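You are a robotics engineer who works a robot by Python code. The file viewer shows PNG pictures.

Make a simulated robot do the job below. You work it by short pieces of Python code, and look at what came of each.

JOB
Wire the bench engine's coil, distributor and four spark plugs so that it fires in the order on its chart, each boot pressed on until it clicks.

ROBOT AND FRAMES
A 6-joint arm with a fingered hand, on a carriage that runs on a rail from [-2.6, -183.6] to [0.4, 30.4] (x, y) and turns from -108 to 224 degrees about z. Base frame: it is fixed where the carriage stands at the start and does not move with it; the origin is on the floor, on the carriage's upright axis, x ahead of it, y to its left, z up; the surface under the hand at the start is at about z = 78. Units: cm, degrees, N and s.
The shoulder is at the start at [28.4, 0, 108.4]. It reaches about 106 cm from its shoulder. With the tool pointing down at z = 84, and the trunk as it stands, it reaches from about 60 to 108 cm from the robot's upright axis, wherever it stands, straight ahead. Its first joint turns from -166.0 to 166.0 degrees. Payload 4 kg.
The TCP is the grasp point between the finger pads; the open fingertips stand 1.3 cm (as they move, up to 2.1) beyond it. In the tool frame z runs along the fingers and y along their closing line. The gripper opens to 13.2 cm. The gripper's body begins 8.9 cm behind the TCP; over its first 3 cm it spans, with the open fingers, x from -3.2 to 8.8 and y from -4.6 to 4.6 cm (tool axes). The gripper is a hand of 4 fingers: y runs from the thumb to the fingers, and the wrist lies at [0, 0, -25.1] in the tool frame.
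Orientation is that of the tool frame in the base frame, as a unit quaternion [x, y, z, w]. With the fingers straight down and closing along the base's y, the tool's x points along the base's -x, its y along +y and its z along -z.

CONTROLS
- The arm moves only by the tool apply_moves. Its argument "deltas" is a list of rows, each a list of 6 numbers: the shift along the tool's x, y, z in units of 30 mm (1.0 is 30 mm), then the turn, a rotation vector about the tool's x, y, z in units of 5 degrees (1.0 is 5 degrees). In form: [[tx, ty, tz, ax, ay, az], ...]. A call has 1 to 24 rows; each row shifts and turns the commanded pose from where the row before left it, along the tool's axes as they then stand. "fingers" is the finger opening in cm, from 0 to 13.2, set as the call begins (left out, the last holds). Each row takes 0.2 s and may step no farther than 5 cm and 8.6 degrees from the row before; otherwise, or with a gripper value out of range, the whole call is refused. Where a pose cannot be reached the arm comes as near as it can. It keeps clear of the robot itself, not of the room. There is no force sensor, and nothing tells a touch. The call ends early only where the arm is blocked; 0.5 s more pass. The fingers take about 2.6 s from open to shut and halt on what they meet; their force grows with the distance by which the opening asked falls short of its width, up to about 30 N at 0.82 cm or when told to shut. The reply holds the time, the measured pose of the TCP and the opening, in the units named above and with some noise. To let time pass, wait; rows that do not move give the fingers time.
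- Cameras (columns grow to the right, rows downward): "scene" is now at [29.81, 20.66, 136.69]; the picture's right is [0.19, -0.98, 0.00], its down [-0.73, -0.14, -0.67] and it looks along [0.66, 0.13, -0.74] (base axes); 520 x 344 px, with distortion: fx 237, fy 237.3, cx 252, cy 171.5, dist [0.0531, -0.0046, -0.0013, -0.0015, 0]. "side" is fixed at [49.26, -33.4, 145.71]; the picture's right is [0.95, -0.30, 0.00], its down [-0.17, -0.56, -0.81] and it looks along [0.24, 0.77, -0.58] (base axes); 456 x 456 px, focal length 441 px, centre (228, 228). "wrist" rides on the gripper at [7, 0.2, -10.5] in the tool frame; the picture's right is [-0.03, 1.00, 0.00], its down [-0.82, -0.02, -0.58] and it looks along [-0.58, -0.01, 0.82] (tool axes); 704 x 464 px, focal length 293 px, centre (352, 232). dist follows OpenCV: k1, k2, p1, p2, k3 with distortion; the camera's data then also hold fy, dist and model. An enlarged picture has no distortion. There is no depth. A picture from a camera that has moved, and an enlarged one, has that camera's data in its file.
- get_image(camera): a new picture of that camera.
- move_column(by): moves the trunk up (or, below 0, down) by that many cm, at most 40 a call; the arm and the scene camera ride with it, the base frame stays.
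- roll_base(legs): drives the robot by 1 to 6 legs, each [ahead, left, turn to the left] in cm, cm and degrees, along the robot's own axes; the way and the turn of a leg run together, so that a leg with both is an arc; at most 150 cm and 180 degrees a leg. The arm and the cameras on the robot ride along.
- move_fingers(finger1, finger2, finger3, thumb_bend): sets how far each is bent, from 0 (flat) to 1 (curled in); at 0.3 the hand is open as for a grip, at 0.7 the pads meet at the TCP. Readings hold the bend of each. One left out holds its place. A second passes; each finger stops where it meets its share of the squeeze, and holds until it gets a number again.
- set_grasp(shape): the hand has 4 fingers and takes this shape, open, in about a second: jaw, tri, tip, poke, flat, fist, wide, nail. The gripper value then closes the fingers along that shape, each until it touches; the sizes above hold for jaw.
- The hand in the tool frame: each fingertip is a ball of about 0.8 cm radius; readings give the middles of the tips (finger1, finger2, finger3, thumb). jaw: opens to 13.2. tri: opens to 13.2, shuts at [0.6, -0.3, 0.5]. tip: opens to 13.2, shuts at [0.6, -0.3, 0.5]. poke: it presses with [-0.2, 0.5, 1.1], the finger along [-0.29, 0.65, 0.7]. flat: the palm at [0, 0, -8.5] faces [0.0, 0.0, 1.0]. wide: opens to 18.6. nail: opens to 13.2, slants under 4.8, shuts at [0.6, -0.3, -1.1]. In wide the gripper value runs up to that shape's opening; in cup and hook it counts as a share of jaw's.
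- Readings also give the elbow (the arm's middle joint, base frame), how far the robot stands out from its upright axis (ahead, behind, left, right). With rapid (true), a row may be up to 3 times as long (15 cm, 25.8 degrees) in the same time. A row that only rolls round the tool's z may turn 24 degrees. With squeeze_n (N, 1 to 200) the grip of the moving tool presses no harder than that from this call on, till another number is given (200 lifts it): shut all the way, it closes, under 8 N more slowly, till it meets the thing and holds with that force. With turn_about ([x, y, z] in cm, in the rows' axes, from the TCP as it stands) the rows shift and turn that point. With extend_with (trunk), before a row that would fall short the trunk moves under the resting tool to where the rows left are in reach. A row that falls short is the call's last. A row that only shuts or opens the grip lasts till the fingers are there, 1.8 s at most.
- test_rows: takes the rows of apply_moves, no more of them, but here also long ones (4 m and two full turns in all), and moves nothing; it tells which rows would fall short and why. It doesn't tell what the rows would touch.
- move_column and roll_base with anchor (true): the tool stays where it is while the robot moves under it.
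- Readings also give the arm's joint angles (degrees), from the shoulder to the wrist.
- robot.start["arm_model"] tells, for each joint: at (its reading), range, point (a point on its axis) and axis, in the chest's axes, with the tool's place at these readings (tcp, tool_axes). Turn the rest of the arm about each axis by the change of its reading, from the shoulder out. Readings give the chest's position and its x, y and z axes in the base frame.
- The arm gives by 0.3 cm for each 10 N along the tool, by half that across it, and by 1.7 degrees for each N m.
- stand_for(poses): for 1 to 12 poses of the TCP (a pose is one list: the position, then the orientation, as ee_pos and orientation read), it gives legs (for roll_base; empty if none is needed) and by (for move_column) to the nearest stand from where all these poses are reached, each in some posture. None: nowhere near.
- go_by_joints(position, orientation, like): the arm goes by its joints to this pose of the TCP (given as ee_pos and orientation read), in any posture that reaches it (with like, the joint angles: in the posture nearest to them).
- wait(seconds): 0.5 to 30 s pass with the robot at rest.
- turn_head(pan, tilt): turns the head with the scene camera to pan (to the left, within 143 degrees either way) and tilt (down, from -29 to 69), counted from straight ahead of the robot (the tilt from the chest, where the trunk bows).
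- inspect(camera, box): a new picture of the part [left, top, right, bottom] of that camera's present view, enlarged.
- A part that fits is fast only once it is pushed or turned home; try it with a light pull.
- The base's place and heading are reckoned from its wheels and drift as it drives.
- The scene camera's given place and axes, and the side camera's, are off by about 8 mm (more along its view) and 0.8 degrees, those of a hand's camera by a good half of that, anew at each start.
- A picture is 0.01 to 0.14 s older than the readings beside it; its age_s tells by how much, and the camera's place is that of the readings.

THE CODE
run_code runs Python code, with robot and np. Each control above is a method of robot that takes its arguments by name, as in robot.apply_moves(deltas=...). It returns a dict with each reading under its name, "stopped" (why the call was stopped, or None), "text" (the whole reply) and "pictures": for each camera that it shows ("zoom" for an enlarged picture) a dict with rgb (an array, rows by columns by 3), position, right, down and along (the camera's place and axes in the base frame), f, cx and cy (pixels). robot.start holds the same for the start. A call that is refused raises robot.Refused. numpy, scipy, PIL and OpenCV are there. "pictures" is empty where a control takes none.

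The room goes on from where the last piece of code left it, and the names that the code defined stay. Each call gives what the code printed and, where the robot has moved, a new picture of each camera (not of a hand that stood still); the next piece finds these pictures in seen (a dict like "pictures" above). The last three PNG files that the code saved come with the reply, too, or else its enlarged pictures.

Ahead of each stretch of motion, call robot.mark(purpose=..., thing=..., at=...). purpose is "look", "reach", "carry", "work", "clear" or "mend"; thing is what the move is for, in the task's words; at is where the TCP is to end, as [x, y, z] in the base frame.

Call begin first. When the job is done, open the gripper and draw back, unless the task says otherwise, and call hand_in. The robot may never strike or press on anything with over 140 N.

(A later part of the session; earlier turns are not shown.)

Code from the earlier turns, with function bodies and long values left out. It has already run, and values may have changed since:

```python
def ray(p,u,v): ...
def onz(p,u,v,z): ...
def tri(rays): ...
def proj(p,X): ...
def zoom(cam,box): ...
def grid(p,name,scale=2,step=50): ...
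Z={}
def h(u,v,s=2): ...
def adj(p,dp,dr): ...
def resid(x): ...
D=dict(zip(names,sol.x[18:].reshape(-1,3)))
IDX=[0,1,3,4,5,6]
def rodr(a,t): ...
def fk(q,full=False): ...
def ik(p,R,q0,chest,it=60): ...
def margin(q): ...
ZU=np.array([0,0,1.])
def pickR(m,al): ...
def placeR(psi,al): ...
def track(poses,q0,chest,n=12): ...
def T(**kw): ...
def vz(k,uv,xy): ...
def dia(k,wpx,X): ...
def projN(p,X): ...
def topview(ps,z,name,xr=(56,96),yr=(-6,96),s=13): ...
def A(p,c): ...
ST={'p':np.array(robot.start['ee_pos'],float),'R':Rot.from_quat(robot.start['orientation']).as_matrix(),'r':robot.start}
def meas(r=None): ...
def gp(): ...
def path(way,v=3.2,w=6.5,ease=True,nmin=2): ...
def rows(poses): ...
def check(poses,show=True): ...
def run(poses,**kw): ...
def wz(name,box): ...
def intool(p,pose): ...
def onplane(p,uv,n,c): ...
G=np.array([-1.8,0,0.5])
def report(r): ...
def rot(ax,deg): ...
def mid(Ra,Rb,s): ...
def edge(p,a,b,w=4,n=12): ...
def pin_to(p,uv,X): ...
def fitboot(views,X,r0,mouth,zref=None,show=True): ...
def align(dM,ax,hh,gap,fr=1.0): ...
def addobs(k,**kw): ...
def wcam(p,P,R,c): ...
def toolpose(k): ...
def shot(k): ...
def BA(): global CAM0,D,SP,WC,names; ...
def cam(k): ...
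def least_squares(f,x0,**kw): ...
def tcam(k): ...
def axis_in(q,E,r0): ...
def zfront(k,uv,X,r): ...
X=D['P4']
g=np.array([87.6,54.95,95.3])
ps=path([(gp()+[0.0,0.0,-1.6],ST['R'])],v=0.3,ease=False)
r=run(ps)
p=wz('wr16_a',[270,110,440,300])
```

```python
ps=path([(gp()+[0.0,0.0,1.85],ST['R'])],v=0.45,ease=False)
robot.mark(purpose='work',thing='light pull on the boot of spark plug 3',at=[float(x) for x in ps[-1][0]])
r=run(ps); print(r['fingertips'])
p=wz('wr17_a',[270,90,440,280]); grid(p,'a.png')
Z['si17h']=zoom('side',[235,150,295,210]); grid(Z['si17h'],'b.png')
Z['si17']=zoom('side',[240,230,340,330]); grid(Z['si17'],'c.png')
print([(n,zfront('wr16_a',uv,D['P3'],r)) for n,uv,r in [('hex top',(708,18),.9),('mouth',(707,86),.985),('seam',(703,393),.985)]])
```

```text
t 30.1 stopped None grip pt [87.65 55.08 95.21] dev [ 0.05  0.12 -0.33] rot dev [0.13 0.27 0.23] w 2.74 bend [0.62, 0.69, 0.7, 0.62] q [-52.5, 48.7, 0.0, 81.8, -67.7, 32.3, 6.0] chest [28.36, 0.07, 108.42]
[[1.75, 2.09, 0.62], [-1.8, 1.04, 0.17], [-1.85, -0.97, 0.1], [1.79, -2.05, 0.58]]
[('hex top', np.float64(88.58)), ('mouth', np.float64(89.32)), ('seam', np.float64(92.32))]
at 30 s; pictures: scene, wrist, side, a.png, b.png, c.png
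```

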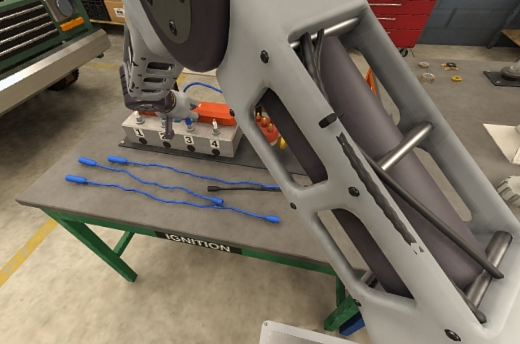

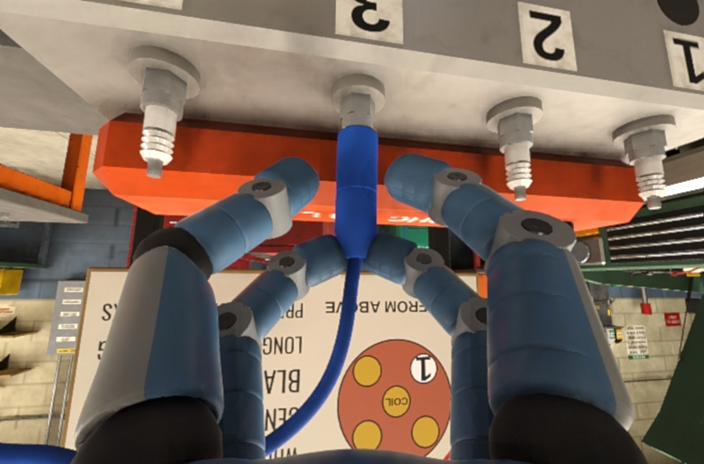

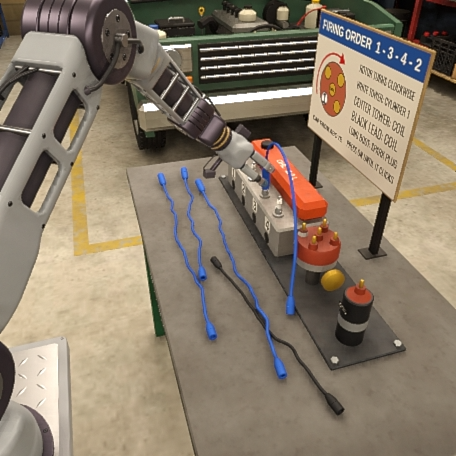

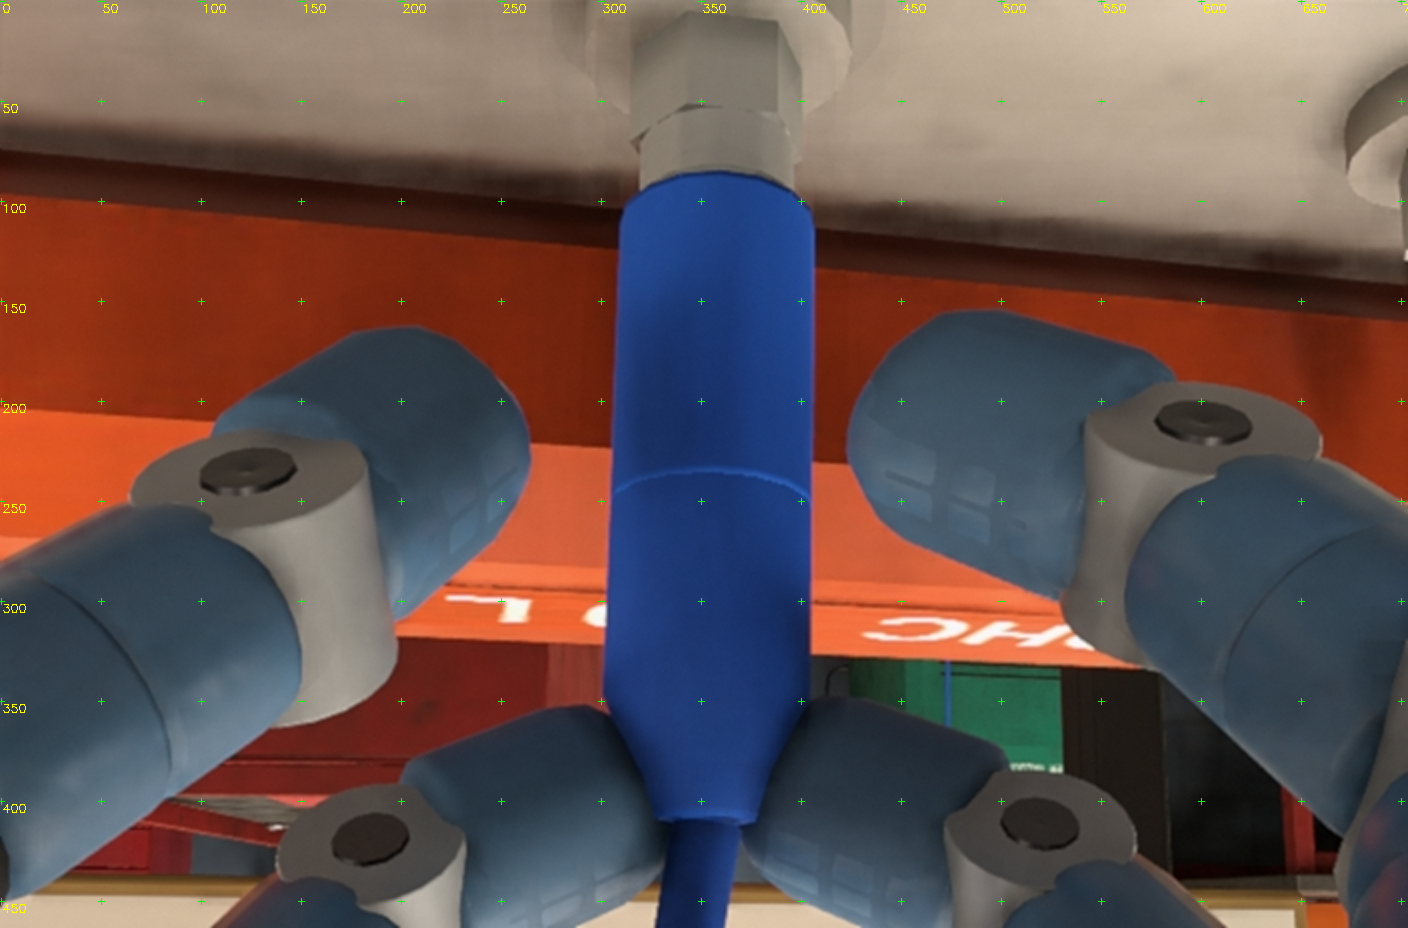

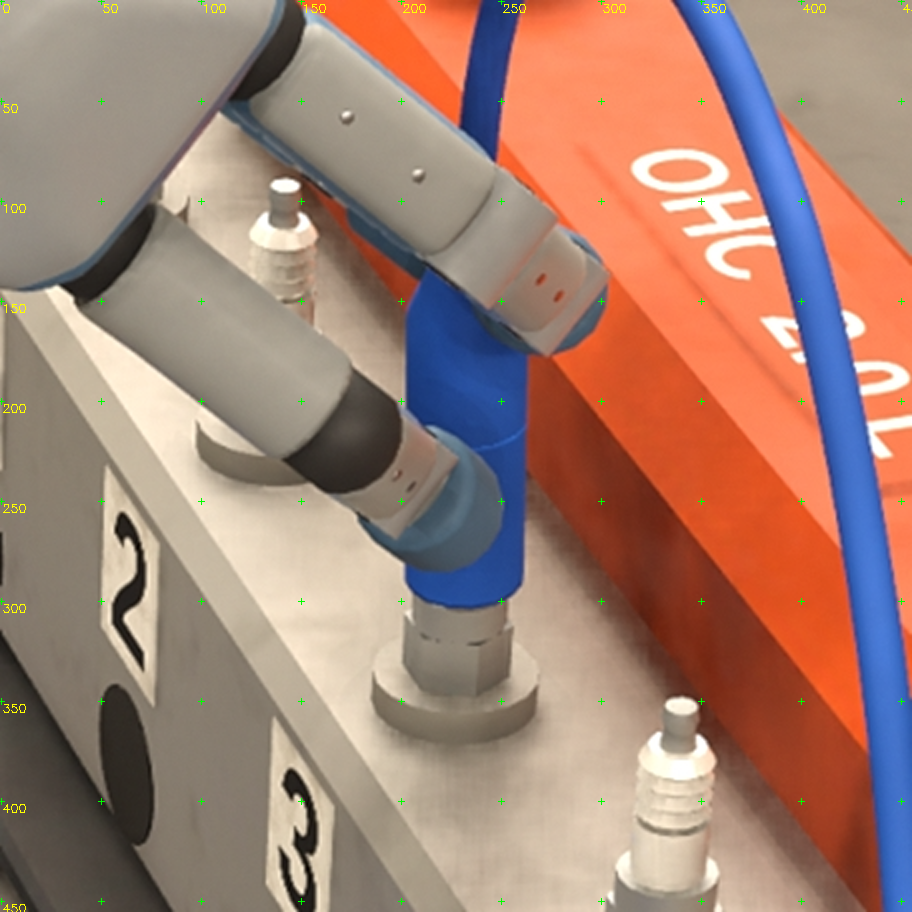

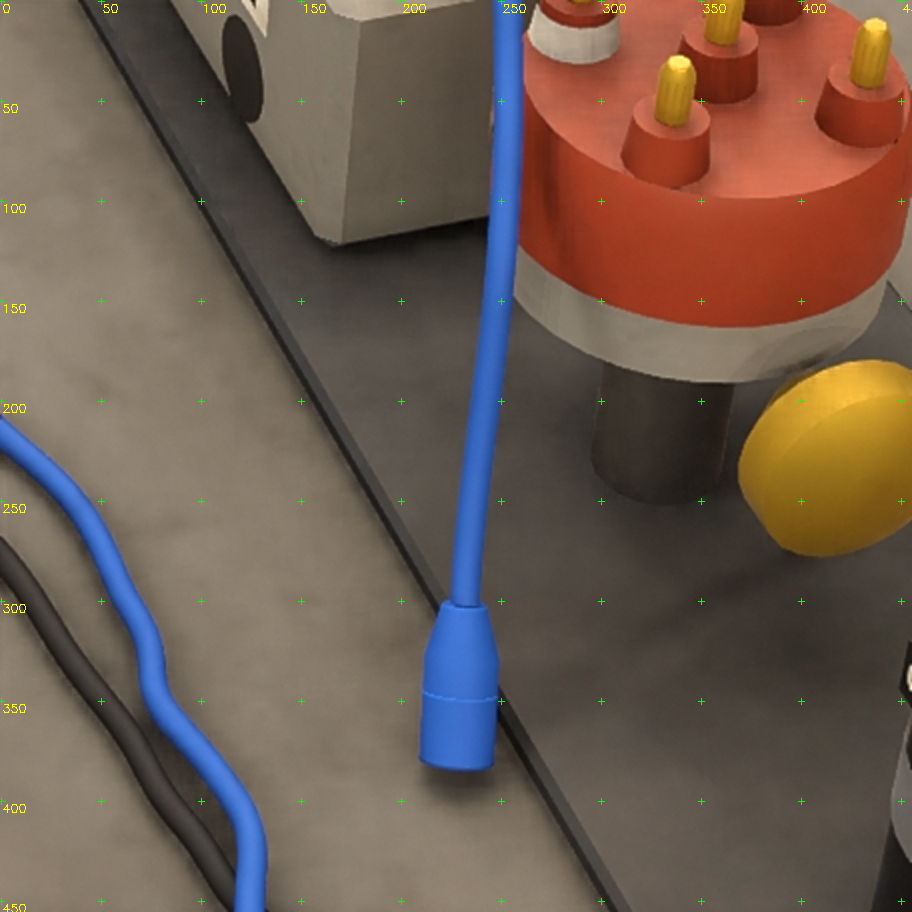

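```python
Z['si17b']=zoom('side',[270,285,315,330]); grid(Z['si17b'],'a.png')
Z['sc17']=zoom('scene',[170,60,320,200]); grid(Z['sc17'],'b.png')
```

```text
at 30 s; pictures: a.png, b.png
```

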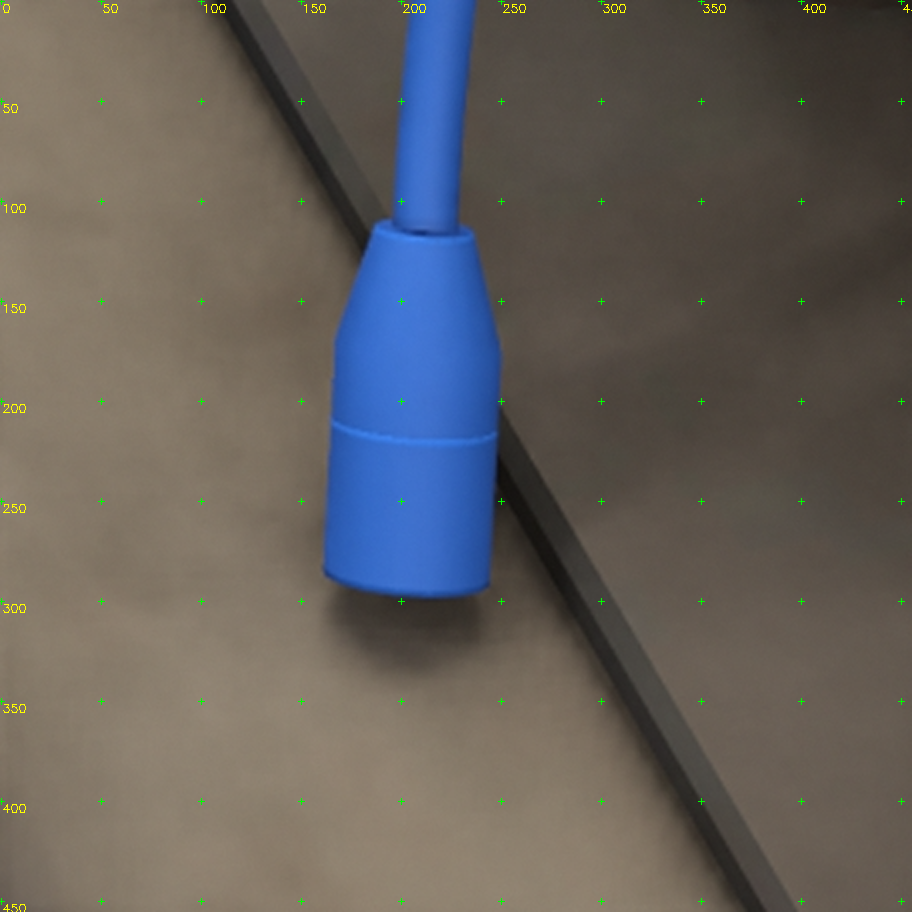

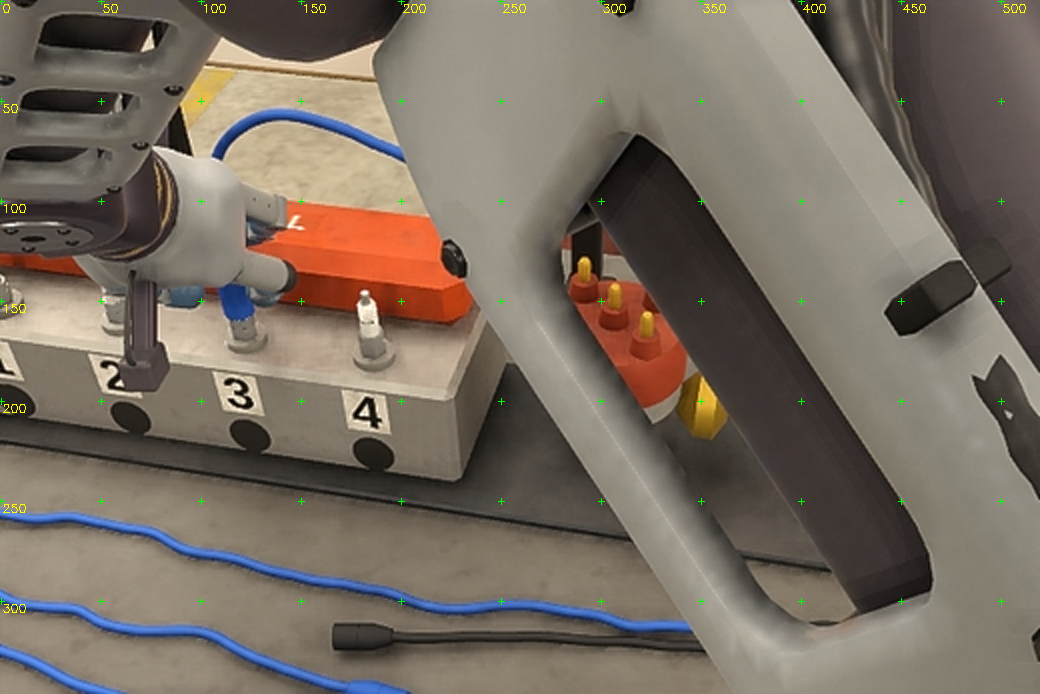

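```python
q=cam('si17b')
print('width',np.hypot(490-324,583-571), 'depth for 1.7',1.7*q['f']/(np.hypot(490-324,583-571)/2))
for zc in [78.5,78.7,79.0]:
    M=onz(q,*h(407,578),zc); dep=(M-q['position'])@q['along']
    o,d=ray(q,*h(423,229)); b=(M-o)@d; perp=np.linalg.norm(M-o-b*d)
    for L in (3.6,3.7):
        t=b-np.sqrt(max(L**2-perp**2,0)); N=o+d*t; print(zc,M,dep.round(1),'perp',perp.round(2),'neck',N,'m',(M-N)/L)
    # from ellipse: minor/major = 0.2
    e=(N-M); e-=d*(e@d); e/=np.linalg.norm(e); ax=e*np.sqrt(1-.04)-d*.2; print('  m from ellipse',-ax)
for n in ['AS','BS','CS','DS','K1','K2']: print(n,np.linalg.norm(D[n+'_m']-D[n+'_n']).round(2),end=' ')
```

```text
width 166.43316977093238 depth for 1.7 91.34044626394568
78.5 [80.85 23.31 78.5 ] 91.0 perp 3.52 neck [81.55 25.09 81.55] m [-0.19 -0.49 -0.85]
78.5 [80.85 23.31 78.5 ] 91.0 perp 3.52 neck [81.41 24.85 81.82] m [-0.15 -0.42 -0.9 ]
  m from ellipse [-0.2  -0.5  -0.84]
78.7 [80.75 23.14 78.7 ] 90.8 perp 3.51 neck [81.43 24.88 81.78] m [-0.19 -0.48 -0.85]
78.7 [80.75 23.14 78.7 ] 90.8 perp 3.51 neck [81.3  24.65 82.03] m [-0.15 -0.41 -0.9 ]
  m from ellipse [-0.2  -0.5  -0.84]
79.0 [80.61 22.89 79.  ] 90.4 perp 3.49 neck [81.26 24.58 82.11] m [-0.18 -0.47 -0.86]
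79.0 [80.61 22.89 79.  ] 90.4 perp 3.49 neck [81.14 24.36 82.35] m [-0.14 -0.4  -0.91]
  m from ellipse [-0.2  -0.5  -0.84]
AS 3.67 BS 3.62 CS 3.59 DS 3.63 K1 3.6 K2 3.59
at 30 s; pictures: none, as the robot has not moved
```

```python
q0=wcam(robot.start['pictures']['wrist'],np.zeros(3),np.eye(3),WC)
def onp1(p,uv,x):
    o,d=ray(p,*uv); return o+d*(x-o[0])/d[0]
print('open DIP',onp1(q0,(563,181),2.8),'PIP',onp1(q0,(596,238),2.9),'DIP th',onp1(q0,(141,191),2.8),'base',onp1(q0,(565,430),2.2))
qs_=wcam(seen['wrist'],np.zeros(3),np.eye(3),WC)
print('.62 DIP',onp1(qs_,(457,177),2.8),'PIP',onp1(qs_,(537,226),2.9),'.7 DIP',onp1(qs_,(424,259),-.8),'PIP',onp1(qs_,(482,314),-.7))
print('can',tri([ray(cam('sc_d'),*h(465,390)),ray(cam('si_d'),*h(435,660))]))
print('coil top rim z',tri([ray(cam('sc_d'),*h(853,310)),ray(cam('si_d'),*h(698,812))]))
```

```text
open DIP [ 2.8   6.85 -1.73] PIP [ 2.9   5.7  -4.92] DIP th [ 2.8  -6.91 -1.73] base [ 2.2   3.07 -8.59]
.62 DIP [ 2.8   3.57 -1.24] PIP [ 2.9   4.61 -4.38] .7 DIP [-0.8   2.88 -1.27] PIP [-0.7   4.16 -4.17]
can (array([90.29, 24.21, 84.35]), [0.03, 0.03])
coil top rim z (array([89.26, 14.27, 89.67]), [0.04, 0.04])
at 30 s; pictures: none, as the robot has not moved
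```

```python
def fingerpts(x,sy,b):
    bb=[.3,.45,.6,.62,.7]
    tip=(np.interp(b,bb,[7.4,4.95,2.43,2.1,0.9]),np.interp(b,bb,[.5,.7,.5,.5,.3]))
    dip=(np.interp(b,bb,[6.9,5.4,3.8,3.57,2.8]),np.interp(b,bb,[-1.73,-1.3,-1.25,-1.24,-1.27]))
    pip=(np.interp(b,bb,[5.7,5.25,4.75,4.61,4.16]),np.interp(b,bb,[-4.92,-4.6,-4.45,-4.38,-4.2]))
    J=np.array([[x,sy*a,c] for a,c in (tip,dip,pip,(3.2,-8.8))]); o=[]
    for i,(n,r) in enumerate([(3,.98),(4,1.1),(5,1.15)]):
        for s in np.linspace(0,1,n,endpoint=False): o.append(np.r_[J[i]+(J[i+1]-J[i])*s, .88 if (i==0 and s==0) else r])
    return o
def handpts(bg,bn):
    S={}
    S['grip']=np.array(fingerpts(-1.8,1,bg)+fingerpts(-1.8,-1,bg)); S['free']=np.array(fingerpts(1.8,1,bn)+fingerpts(1.8,-1,bn))
    S['palm']=np.array([[x,y,z,1.5] for x in(-2,0,1.8) for y in(-3.1,-1,1,3.1) for z in(-10,-12)]+[[-3.6,0,-12.5,1.6]]+[[0,0,z,3.6] for z in(-14,-16,-18)]+[[0,0,z,5.] for z in(-22,-25)])
    S['cam']=np.array([[7.6,.2,-11.2,2.0],[8.8,.2,-12.5,2.0],[5,.2,-12,1]])
    return S
def sd_cyl(P,c,r,z0,z1):
    a=np.linalg.norm(P[:,:2]-np.array(c)[:2],axis=1)-r; b=np.maximum(z0-P[:,2],P[:,2]-z1)
    return np.minimum(np.maximum(a,b),0)+np.hypot(np.maximum(a,0),np.maximum(b,0))
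def sd_box(P,lo,hi):
    d=np.maximum(np.array(lo)-P,P-np.array(hi)); return np.minimum(d.max(1),0)+np.linalg.norm(np.maximum(d,0),axis=1)
DONE={'P3'}
def env(P,skip=()):
    E={'table':P[:,2]-78.0,'plate':sd_box(P,[82.5,8.4,78],[101,82.4,78.75]),'block':sd_box(P,[84.7,40.1,78],[99,79,87.1]),
       'cover':sd_box(P,[90.4,41,87],[98.5,78,92.2]),'cap':sd_cyl(P,D['TC'],4.9,84,90.7),'can':sd_box(P,[87.9,22.9,82],[92.7,25.8,86.7]),
       'coil':sd_cyl(P,D['CO'],2.8,78,90.3),'sign':sd_box(P,[106,22,78],[111,90,140])}
    for n in ['T1','T2','T3','T4','TC','CO']:
        if n in skip: continue
        E[n]=np.minimum(sd_cyl(P,D[n],1.0,89,91.8),sd_cyl(P,D[n],.42,90,93.3))
        if n in DONE: E[n]=np.minimum(E[n],np.minimum(sd_cyl(P,D[n],.87,90,94.6),sd_cyl(P,D[n],.55,90,95.7))); E[n+'c']=sd_cyl(P,D[n],.3,95,99)
    for n in ['P1','P2','P3','P4']:
        if n in skip: continue
        E[n]=np.minimum(sd_cyl(P,D[n],1.0,87,89.2),sd_cyl(P,D[n],.62,87,92.2))
        if n in DONE: E[n]=sd_cyl(P,D[n],1.0,87,95.5); E[n+'c']=sd_cyl(P,D[n],.3,95,99)
    return E
def clear(p,R,bg,bn,skip=(),top=3):
    o=[]
    for part,S in handpts(bg,bn).items():
        P=p+S[:,:3]@R.T
        for n,d in env(P,skip).items(): o.append((round(float((d-S[:,3]).min()),2),part,n))
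    return sorted(o)[:top]
def clearpath(ps,bg,bn,skip=(),top=3):
    o={}
    for i,(p,R) in enumerate(ps):
        for d,a,b in clear(p,R,bg,bn,skip,6):
            if d<o.get((a,b),(9,))[0]: o[(a,b)]=(d,i)
    return sorted([(v,k) for k,v in o.items()])[:top]
def gripR(m,psi,al):
    """boot mouth direction m; the hand points along azimuth psi, seen with the boot upright"""
    m=np.array(m,float)/np.linalg.norm(m); c=np.cross(-ZU,m); Rt=rot(c,np.degrees(np.arccos(-m[2]))) if np.linalg.norm(c)>1e-6 else np.eye(3)
    return Rt@placeR(psi,al)
m=np.array([-.19,-.49,-.85]); Mo=np.array([80.85,23.31,78.5]); g=Mo-m*3.15
chest=np.array(ST['r']['chest position']); qn=np.array(ST['r']['joint angles'])[IDX]
for psi in (10,30,50,70):
    R=gripR(m,psi,55); p=g-R@G
    tr=track([(ST['p'],ST['R']),(p+[0,0,12],R),(p,R)],qn,chest)
    print(psi,R[:,2],clear(p,R,.6,.6),clear(p,R,.68,.3),tr[-1].round(0),np.abs(tr[:,4]).min().round(0))
for psi in (0,30,50,70,90):
    R=placeR(psi,55); p=D['T3']+[0,0,1.75]-R@G
    print(psi,clear(p,R,.68,.3,['T3']),ik(p,R,qn,chest)[0].round(0))
```

```text
10 [ 0.39 -0.34 -0.85] [(0.25, 'free', 'table'), (1.19, 'grip', 'plate'), (1.2, 'grip', 'table')] [(-1.98, 'free', 'table'), (1.56, 'grip', 'plate'), (1.89, 'grip', 'table')] [-39.  46. 109. -62.  36. -15.   0.] 33.0
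30 [ 0.32 -0.18 -0.93] [(0.95, 'free', 'table'), (1.5, 'grip', 'table'), (1.98, 'grip', 'plate')] [(-0.69, 'free', 'table'), (1.9, 'grip', 'plate'), (2.04, 'grip', 'table')] [-33.  43. 111. -51.  24. -46.   0.] 24.0
50 [ 0.18 -0.04 -0.98] [(1.6, 'free', 'table'), (1.89, 'grip', 'table'), (1.96, 'grip', 'plate')] [(0.75, 'free', 'table'), (1.58, 'free', 'coil'), (1.9, 'grip', 'plate')] [-27.  42. 109. -19.  22. -99.   0.] 22.0
70 [ 0.01  0.06 -1.  ] [(0.89, 'grip', 'can'), (1.32, 'free', 'plate'), (1.52, 'grip', 'plate')] [(1.26, 'free', 'plate'), (1.34, 'grip', 'can'), (1.38, 'free', 'coil')] [ -22.   44.  102.    5.   32. -142.    0.] 19.0
0 [(0.88, 'free', 'cover'), (1.26, 'free', 'T2'), (1.39, 'free', 'cap')] [-35.  38.  99. -56.  23.  -6.]
30 [(1.72, 'free', 'T4'), (1.94, 'free', 'cap'), (2.37, 'grip', 'T4')] [ -27.   35.  104.   17.    6. -110.]
50 [(2.08, 'free', 'T1'), (2.26, 'free', 'cap'), (2.51, 'grip', 'T1')] [ -21.   37.  101. -124.  -19.   11.]
70 [(1.61, 'free', 'cap'), (1.62, 'free', 'T1'), (2.24, 'grip', 'TC')] [ -17.   41.   93. -128.  -35.   -4.]
90 [(1.18, 'free', 'T2'), (1.39, 'free', 'cap'), (1.85, 'grip', 'TC')] [ -15.   46.   81. -135.  -52.  -13.]
at 30 s; pictures: none, as the robot has not moved
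```

```python
for cz in (108.4,100,94):
    ch=np.array([28.32,.05,cz]); print('chest z',cz)
    R1=gripR(m,45,55); p1=g-R1@G; q1,e=ik(p1,R1,[-27,42,109,-19,22,-99],ch); print(' pick',q1.round(0))
    for t in ['T3','T4','TC','CO']:
      for psi in (0,30,50,65):
        R=placeR(psi,55); p=D[t]+[0,0,1.75]-R@G
        tr=track([(p1,R1),(p+[0,0,3],R),(p,R)],q1,ch); print(' ',t,psi,tr[-1,:6].round(0),np.abs(tr[:,4]).min().round(0),end=';')
      print()
    for b in ['BL','CL','AL','BS','AS','CS','K1','K2']:
        mm=D[b+'_m']-D[b+'_n']; R=pickR(mm,50); p=D[b+'_n']-R@G
        tr=track([(p1+[0,0,15],R1),(p+[0,0,10],R),(p,R)],q1,ch); print(' ',b,tr[-1].round(0),np.abs(tr[:,4]).min().round(0),end=';')
    print()
    for t,psi in [('P1',25),('P1',10),('P2',10),('P4',10),('P4',-15)]:
        R=placeR(psi,50); p=D[t]+[0,0,5]-R@G; q,e=ik(p,R,[-50,46,80,-60,30,0],ch); print(' ',t,psi,q.round(0),round(e,2),end=';')
    print()
```

```text
chest z 108.4
 pick [-29.  42. 110. -28.  21. -85.]
  T3 0 [-35.  38.  99. -56.  23.  -6.] 20.0;  T3 30 [ -27.   35.  104.   17.    6. -110.] 6.0;  T3 50 [ -21.   37.  101.   56.   19. -169.] 17.0;  T3 65 [ -18.   39.   95.   54.   31. -181.] 18.0;
  T4 0 [-31.  35. 104. -61.  20.  -4.] 18.0;  T4 30 [ -22.   33.  108.   46.    6. -142.] 6.0;  T4 50 [ -17.   35.  104.   61.   21. -178.] 16.0;  T4 65 [ -13.   38.   98.   55.   33. -186.] 18.0;
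  TC 0 [-34.  34. 106. -63.  21.   1.] 19.0;  TC 30 [ -26.   32.  110.   40.    4. -133.] 4.0;  TC 50 [ -20.   34.  107.   64.   19. -179.] 15.0;  TC 65 [ -16.   36.  101.   58.   30. -187.] 17.0;
  CO 0 [-18.  27. 119. -93.  10.  17.] 10.0;  CO 30 [  -7.   28.  119.   87.   13. -196.] 9.0;  CO 50 [  -2.   31.  113.   67.   27. -197.] 14.0;  CO 65 [   0.   34.  106.   57.   39. -201.] 16.0;
  BL [-57.  81.  36.  52.  23.  24.   0.] 23.0;  CL [-50.  73.  56.  75.  29. -10.   0.] 29.0;  AL [-60.  73.  56.  78.  21.  -6.   0.] 21.0;  BS [ -56.   72.   58.  -20.   97. -110.    0.] 43.0;  AS [ -50.   55.   99.  -30.   71. -106.    0.] 42.0;  CS [ -34.   55.  101.  -41.   67. -111.    0.] 42.0;  K1 [-26.  52. 109.  88.  48. -65.   0.] 43.0;  K2 [ -25.   52.  109.  -63.   57. -112.    0.] 41.0;
  P1 25 [-57.  68.  35. -29.  45. -44.] 0.0;  P1 10 [-59.  85.   0. -30.  69. -37.] 1.55;  P2 10 [-56.  58.  57. -42.  43. -19.] 0.0;  P4 10 [-46.  39.  95. -63.  25.  -0.] 0.0;  P4 -15 [-51.  46.  81. -52.  48.  10.] 0.0;
chest z 100
 pick [-29.  33. 109. -20.  30. -94.]
  T3 0 [-35.  31.  96. -41.  30. -23.] 29.0;  T3 30 [-27.  28. 100.   7.  16. -99.] 16.0;  T3 50 [ -21.   30.   97.   39.   26. -150.] 26.0;  T3 65 [ -18.   33.   92.   43.   38. -168.] 28.0;
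  T4 0 [-31.  28. 101. -42.  26. -25.] 26.0;  T4 30 [ -22.   26.  104.   17.   15. -113.] 15.0;  T4 50 [ -17.   28.  101.   43.   28. -158.] 26.0;  T4 65 [ -13.   32.   95.   45.   39. -174.] 28.0;
  TC 0 [-34.  27. 103. -45.  27. -20.] 27.0;  TC 30 [ -26.   25.  107.   11.   14. -104.] 14.0;  TC 50 [ -20.   27.  103.   43.   25. -156.] 25.0;  TC 65 [ -16.   30.   98.   46.   37. -173.] 27.0;
  CO 0 [-18.  19. 116. -42.  15. -34.] 15.0;  CO 30 [  -7.   19.  115.   47.   18. -154.] 18.0;  CO 50 [  -2.   23.  110.   51.   33. -178.] 24.0;  CO 65 [   0.   27.  103.   48.   45. -189.] 26.0;
  BL [-57.  73.  41.  46.  26.  31.   0.] 26.0;  CL [-50.  65.  59.  67.  31.  -0.   0.] 31.0;  AL [-60.  65.  59.  66.  23.   7.   0.] 23.0;  BS [ -56.   64.   61.  -21.  101. -112.    0.] 53.0;  AS [ -50.   46.  101.  -29.   77. -110.    0.] 52.0;  CS [ -34.   45.  103.  -39.   73. -116.    0.] 52.0;  K1 [-26.  42. 111.  81.  49. -55.   0.] 49.0;  K2 [ -25.   42.  111.  -58.   61. -120.    0.] 51.0;
  P1 25 [-57.  68.  24. -24.  56. -51.] 0.0;  P1 10 [-59.  77.   4. -29.  73. -39.] 2.97;  P2 10 [-56.  54.  52. -37.  50. -26.] 0.0;  P4 10 [-46.  33.  91. -48.  31. -17.] 0.0;  P4 -15 [-51.  40.  77. -47.  54.   1.] 0.0;
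chest z 94
 pick [-29.  28. 107. -16.  37. -98.]
  T3 0 [-35.  27.  92. -34.  36. -32.] 36.0;  T3 30 [-27.  24.  97.   5.  24. -97.] 24.0;  T3 50 [ -21.   26.   94.   31.   32. -141.] 32.0;  T3 65 [ -18.   30.   88.   38.   43. -161.] 36.0;
  T4 0 [-31.  24.  97. -34.  32. -35.] 32.0;  T4 30 [ -22.   22.  101.   11.   23. -107.] 23.0;  T4 50 [ -17.   24.   97.   35.   34. -148.] 34.0;  T4 65 [ -13.   28.   91.   39.   45. -166.] 35.0;
  TC 0 [-34.  23.  99. -36.  33. -30.] 33.0;  TC 30 [ -26.   21.  103.    7.   22. -100.] 22.0;  TC 50 [ -20.   23.  100.   34.   31. -145.] 31.0;  TC 65 [ -16.   26.   94.   40.   42. -164.] 35.0;
  CO 0 [-18.  14. 112. -27.  22. -50.] 22.0;  CO 30 [  -7.   15.  112.   32.   24. -139.] 24.0;  CO 50 [  -2.   19.  106.   43.   39. -168.] 32.0;  CO 65 [   0.   23.   99.   43.   50. -181.] 34.0;
  BL [-57.  69.  41.  40.  29.  38.   0.] 29.0;  CL [-50.  60.  59.  60.  33.   8.   0.] 33.0;  AL [-60.  60.  59.  57.  25.  17.   0.] 25.0;  BS [ -56.   59.   61.  -21.  106. -114.    0.] 61.0;  AS [ -50.   40.  102.  -28.   83. -113.    0.] 60.0;  CS [ -34.   39.  103.  -38.   78. -120.    0.] 60.0;  K1 [-26.  36. 111.  75.  50. -46.   0.] 50.0;  K2 [ -25.   36.  111.  -56.   64. -126.    0.] 59.0;
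  P1 25 [-57.  78.  -7. -20.  74. -60.] 0.95;  P1 10 [-59.  72.   6. -29.  75. -41.] 4.52;  P2 10 [-56.  52.  45. -33.  57. -32.] 0.0;  P4 10 [-46.  29.  87. -40.  36. -27.] 0.0;  P4 -15 [-51.  38.  73. -43.  59.  -5.] 0.0;
at 30 s; pictures: none, as the robot has not moved
```

```python
robot.mark(purpose='clear',thing='boot on spark plug 3',at=[80.,54.,97.])
r=robot.move_fingers(finger2=0.6,finger3=0.6); report(r)
Rg=gripR(m,47,55); gD=Mo-m*3.15
R0=ST['R']
ps=path([(gp()+[-4.5,-0.8,1.5],R0),([76.5,42,99],mid(R0,Rg,.5)),(gD+[-0.9,-0.9,15],Rg)])
check(ps); print(clearpath(ps,.6,.62,['P3']))
robot.mark(purpose='reach',thing='short boot of lead 3',at=[float(x) for x in ps[-1][0]-[0,0,10]])
r=run(ps,fingers=3.0)
Z['sc18']=zoom('scene',[200,100,320,210])
r=robot.move_column(by=-10); print(r['text']); ST['p']=ST['p']+[0,0,-10]; report(r)
p=wz('wr18_a',[220,135,500,320]); grid(p,'a.png')
Z['si18']=zoom('side',[240,240,330,330]); grid(Z['si18'],'b.png')
```

```text
t 31.2 stopped None grip pt [87.52 54.93 95.56] dev [-0.08 -0.02  0.01] rot dev [0.19 0.02 0.13] w 2.74 bend [0.62, 0.6, 0.6, 0.62] q [-52.6, 48.4, 0.0, 82.1, -67.9, 32.4, 6.3] chest [28.32, 0.05, 108.44]
n 14 end q [ -28.   26.  109.  -14.   37. -102.] err 0.0 max dq 14.6 margin 35.0 min|J5| 28.0
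[((4.31, 0), ('grip', 'cover')), ((4.81, 0), ('free', 'P4')), ((5.3, 0), ('free', 'cover'))]
t 34.4 stopped None grip pt [80.64 23.85 96.2 ] dev [ 0.08 -0.11  0.  ] rot dev [ 0.31 -0.39 -0.08] w 2.94 bend [0.61, 0.61, 0.61, 0.61] q [-27.6, 25.9, 0.0, 109.1, -14.1, 36.3, -102.1] chest [28.32, 0.06, 108.44]
t: 36.2
ee_pos: [79.37, 22.79, 86.61]
orientation: [-0.423, 0.9, -0.069, 0.086]
width: 2.94
shape: jaw
bend: [0.61, 0.61, 0.61, 0.61]
fingertips: [[1.82, 2.29, 0.52], [-1.83, 2.28, 0.51], [-1.76, -2.3, 0.47], [1.78, -2.36, 0.7]]
joint angles: [-29.4, 23.4, 0.0, 113.7, -15.4, 34.6, -98.9]
elbow: [49.09, 9.85, 135.56]
trunk travel left (down, up): [-30.0, 32.8]
robot x, y, heading: [-0.1, 0.13, -0.1]
stands out: [84.9, 30.0, 53.6, 206.8]
chest position: [31.27, 0.08, 98.61]
chest axes: [[1.0, 0.0, 0.0], [0.0, 1.0, 0.0], [0.0, 0.0, 1.0]]
head pan, tilt: [11.2, 47.8]
t 36.2 stopped None grip pt [80.61 24.15 86.3 ] dev [0.05 0.2  0.1 ] rot dev [ 0.32 -0.38 -0.13] w 2.94 bend [0.61, 0.61, 0.61, 0.61] q [-29.4, 23.4, 0.0, 113.7, -15.4, 34.6, -98.9] chest [31.27, 0.08, 98.61]
at 36 s; pictures: scene, wrist, side, a.png, b.png
```

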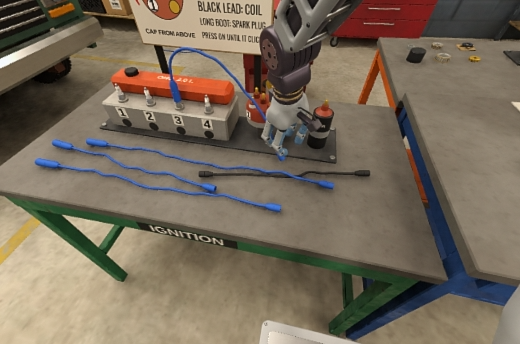

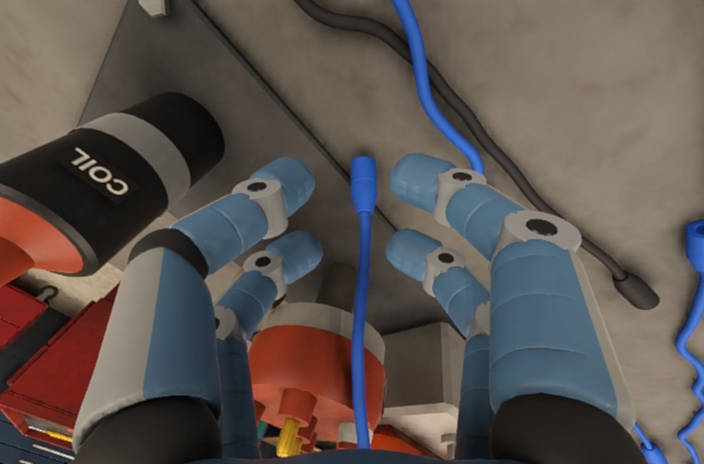

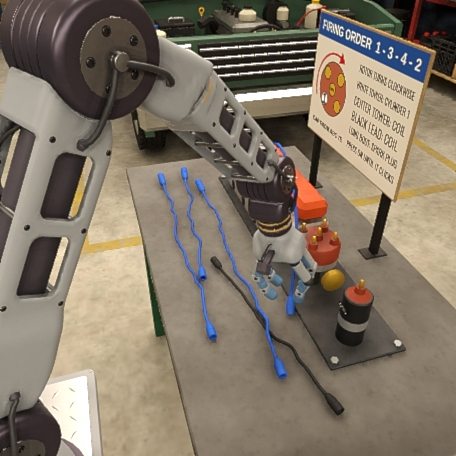

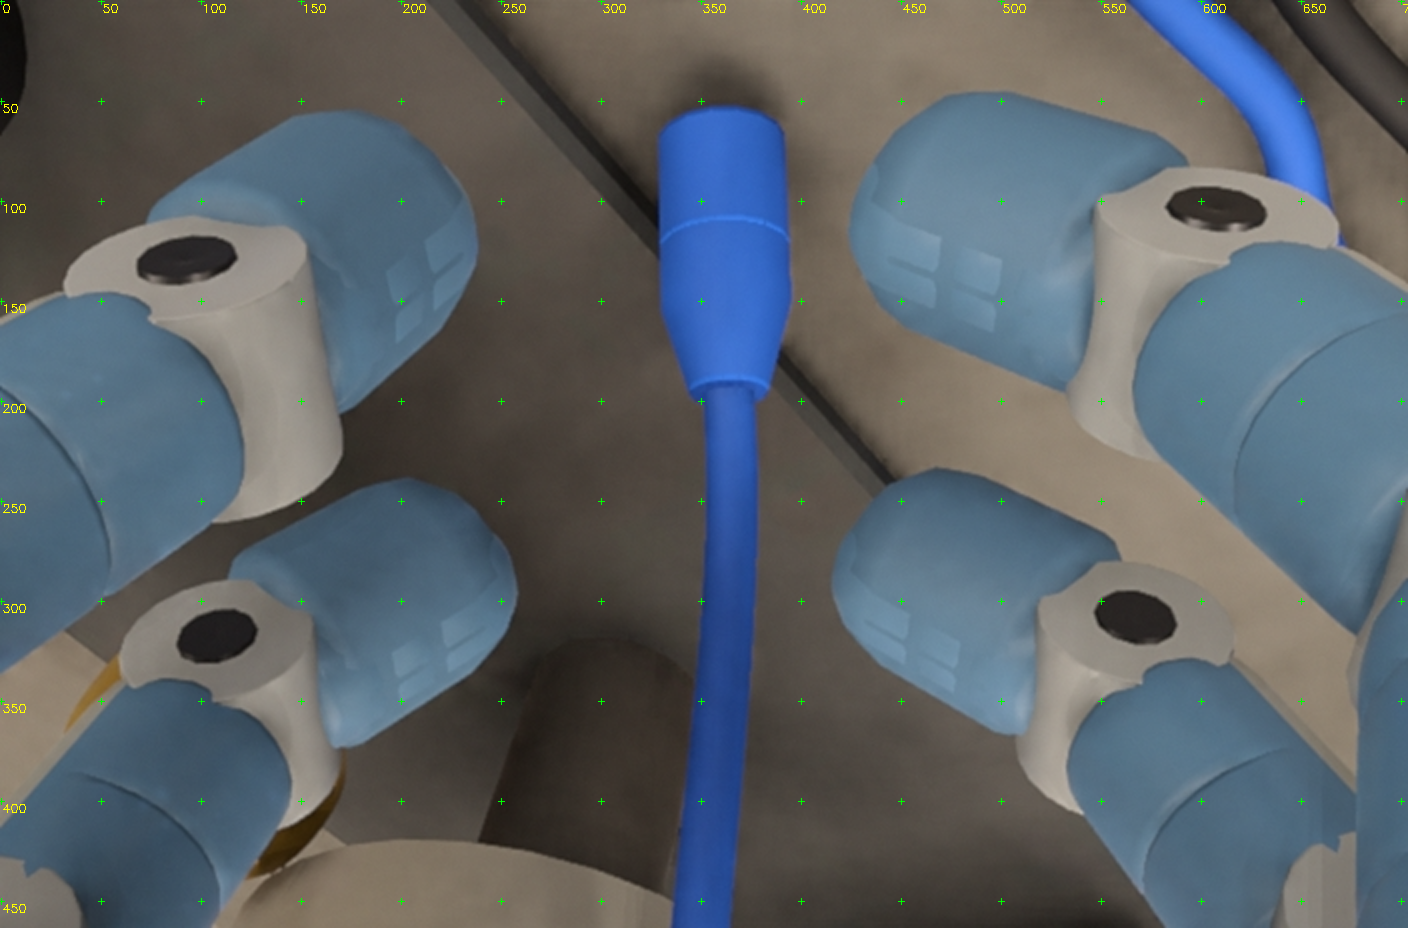

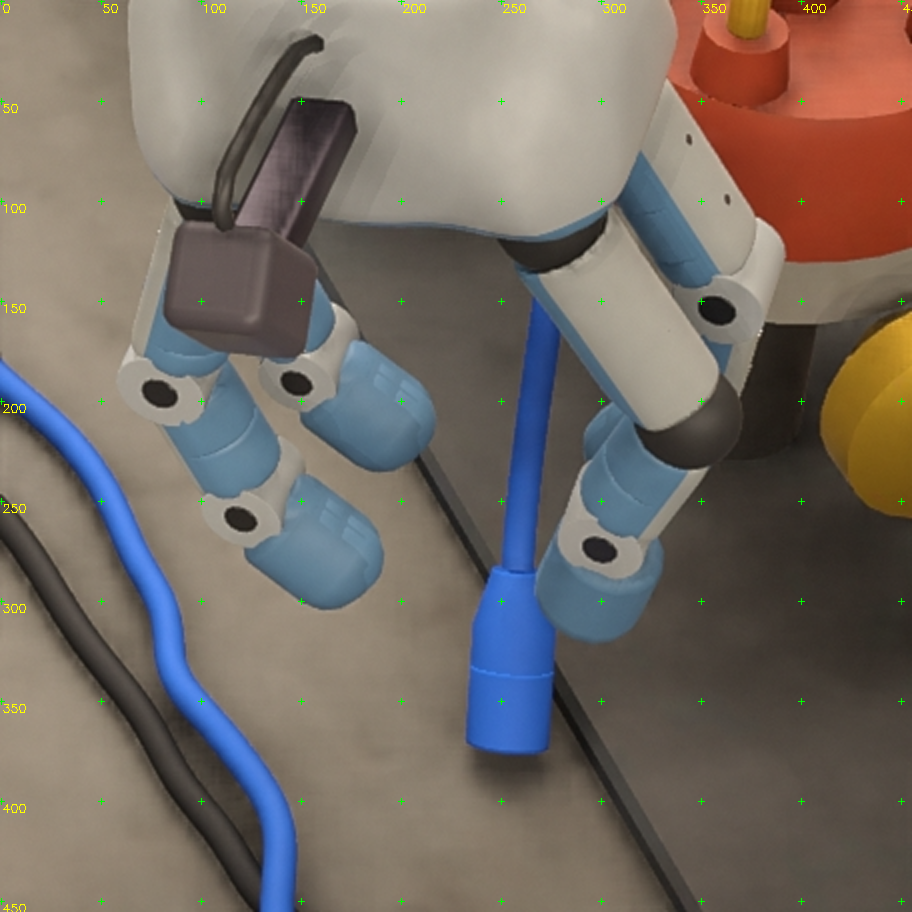

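```python
Z['sc18b']=zoom('scene',[255,125,315,170]); grid(Z['sc18b'],'a.png')
def TT(**kw):
    X,res=tri([ray(cam(k),*h(*uv)) for k,uv in kw.items()]); print(X.round(2),res); return X
N=TT(wr18_a=(729,393),si18=(514,571)); Mo=TT(wr18_a=(722,131),si18=(507,743)); Se=TT(wr18_a=(725,243),si18=(511,671))
print((Mo-N)/np.linalg.norm(Mo-N),np.linalg.norm(Mo-N), 'bolt2',proj(cam('sc18b'),Mo)*2, proj(cam('sc18b'),N)*2)
```

```text
[81.35 24.83 81.83] [0.02, 0.02]
[80.54 22.94 78.98] [0.08, 0.08]
[80.98 23.84 80.04] [0.04, 0.04]
[-0.23 -0.54 -0.81] 3.507791609634386 bolt2 [500.03 522.  ] [414.3  364.07]
at 36 s; pictures: a.png
```

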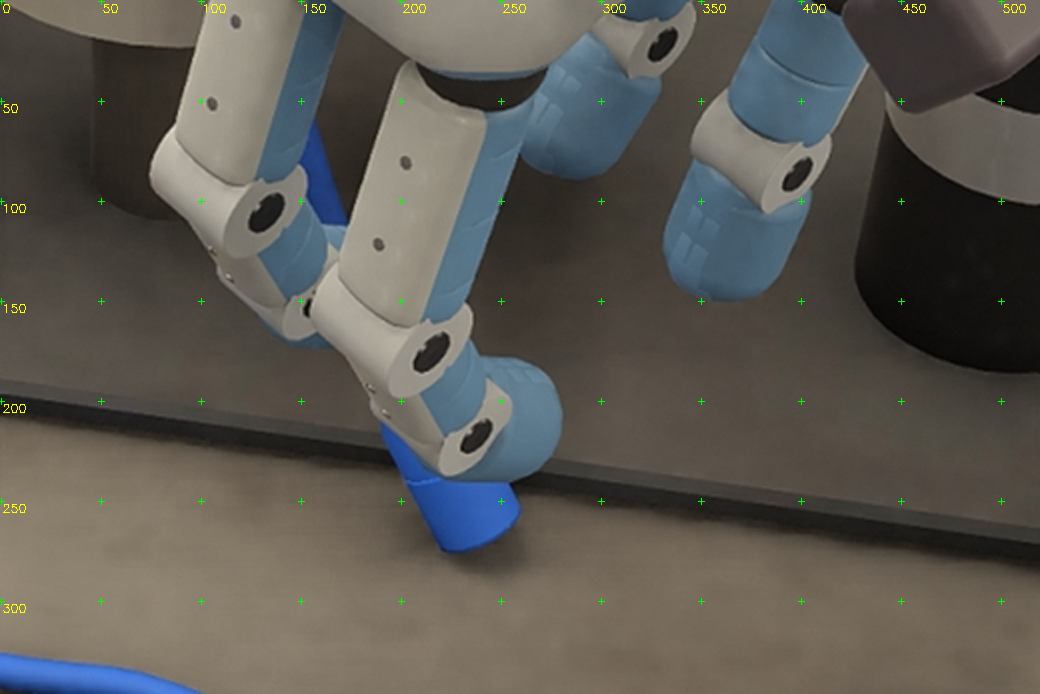

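```python
Mo=TT(wr18_a=(722,131),si18=(507,743),sc18b=(483,528))
Mo2=TT(si18=(507,743),sc18b=(483,528)); Mo3=TT(wr18_a=(722,131),sc18b=(483,528))
def onray(k,uv,X,L,near=True):
    o,d=ray(cam(k),*h(*uv)); b=(X-o)@d; perp=np.linalg.norm(X-o-b*d); s=np.sqrt(max(L*L-perp*perp,0)); return o+d*(b-s if near else b+s)
N1=onray('wr18_a',(729,393),Mo,3.6); N2=onray('si18',(514,571),Mo,3.6); print(N1,N2)
q=cam('wr18_a'); print('dia at mouth',np.hypot(785-660,3)/2/q['f']*((Mo-q['position'])@q['along']))
```

```text
[80.71 23.17 78.62] [0.15, 0.1, 0.08]
[80.79 23.27 78.58] [0.04, 0.04]
[80.73 23.17 78.51] [0.1, 0.1]
[81.39 24.87 81.73] [81.49 25.06 81.59]
dia at mouth 1.6451199970923693
at 36 s; pictures: none, as the robot has not moved
```

```python
Mo=np.array([80.72,23.17,78.6]); N=np.array([81.42,24.93,81.68]); m=(Mo-N)/np.linalg.norm(Mo-N)
Rg=gripR(m,47,55); gD=Mo-m*3.1+0.22*Rg[:,2]-[0.03,0.1,0.03]
ps=path([(gD-1.5*Rg[:,2]-0.3*Rg[:,0]*0,Rg),(gD,Rg)],v=1.5)
check(ps); print(clearpath(ps,.61,.61))
robot.mark(purpose='reach',thing='short boot of lead 3',at=[float(x) for x in ps[-1][0]])
r=run(ps)
p=wz('wr19_a',[270,160,440,300]); grid(p,'a.png')
Z['si19']=zoom('side',[255,260,325,330]); grid(Z['si19'],'b.png')
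```

```text
n 6 end q [-29.  29. 114. -17.  29. -97.] err 0.0 max dq 1.5 margin 33.0 min|J5| 29.0
[((1.36, 5), ('free', 'table')), ((1.68, 5), ('grip', 'table')), ((1.8, 5), ('grip', 'plate'))]
t 37.8 stopped None grip pt [81.43 24.81 81.18] dev [0.1  0.25 0.19] rot dev [-0.1  -0.15 -0.09] w 2.94 bend [0.61, 0.61, 0.61, 0.61] q [-29.5, 29.5, 0.0, 113.3, -17.5, 29.6, -96.3] chest [31.26, 0.08, 98.61]
at 38 s; pictures: scene, wrist, side, a.png, b.png
```

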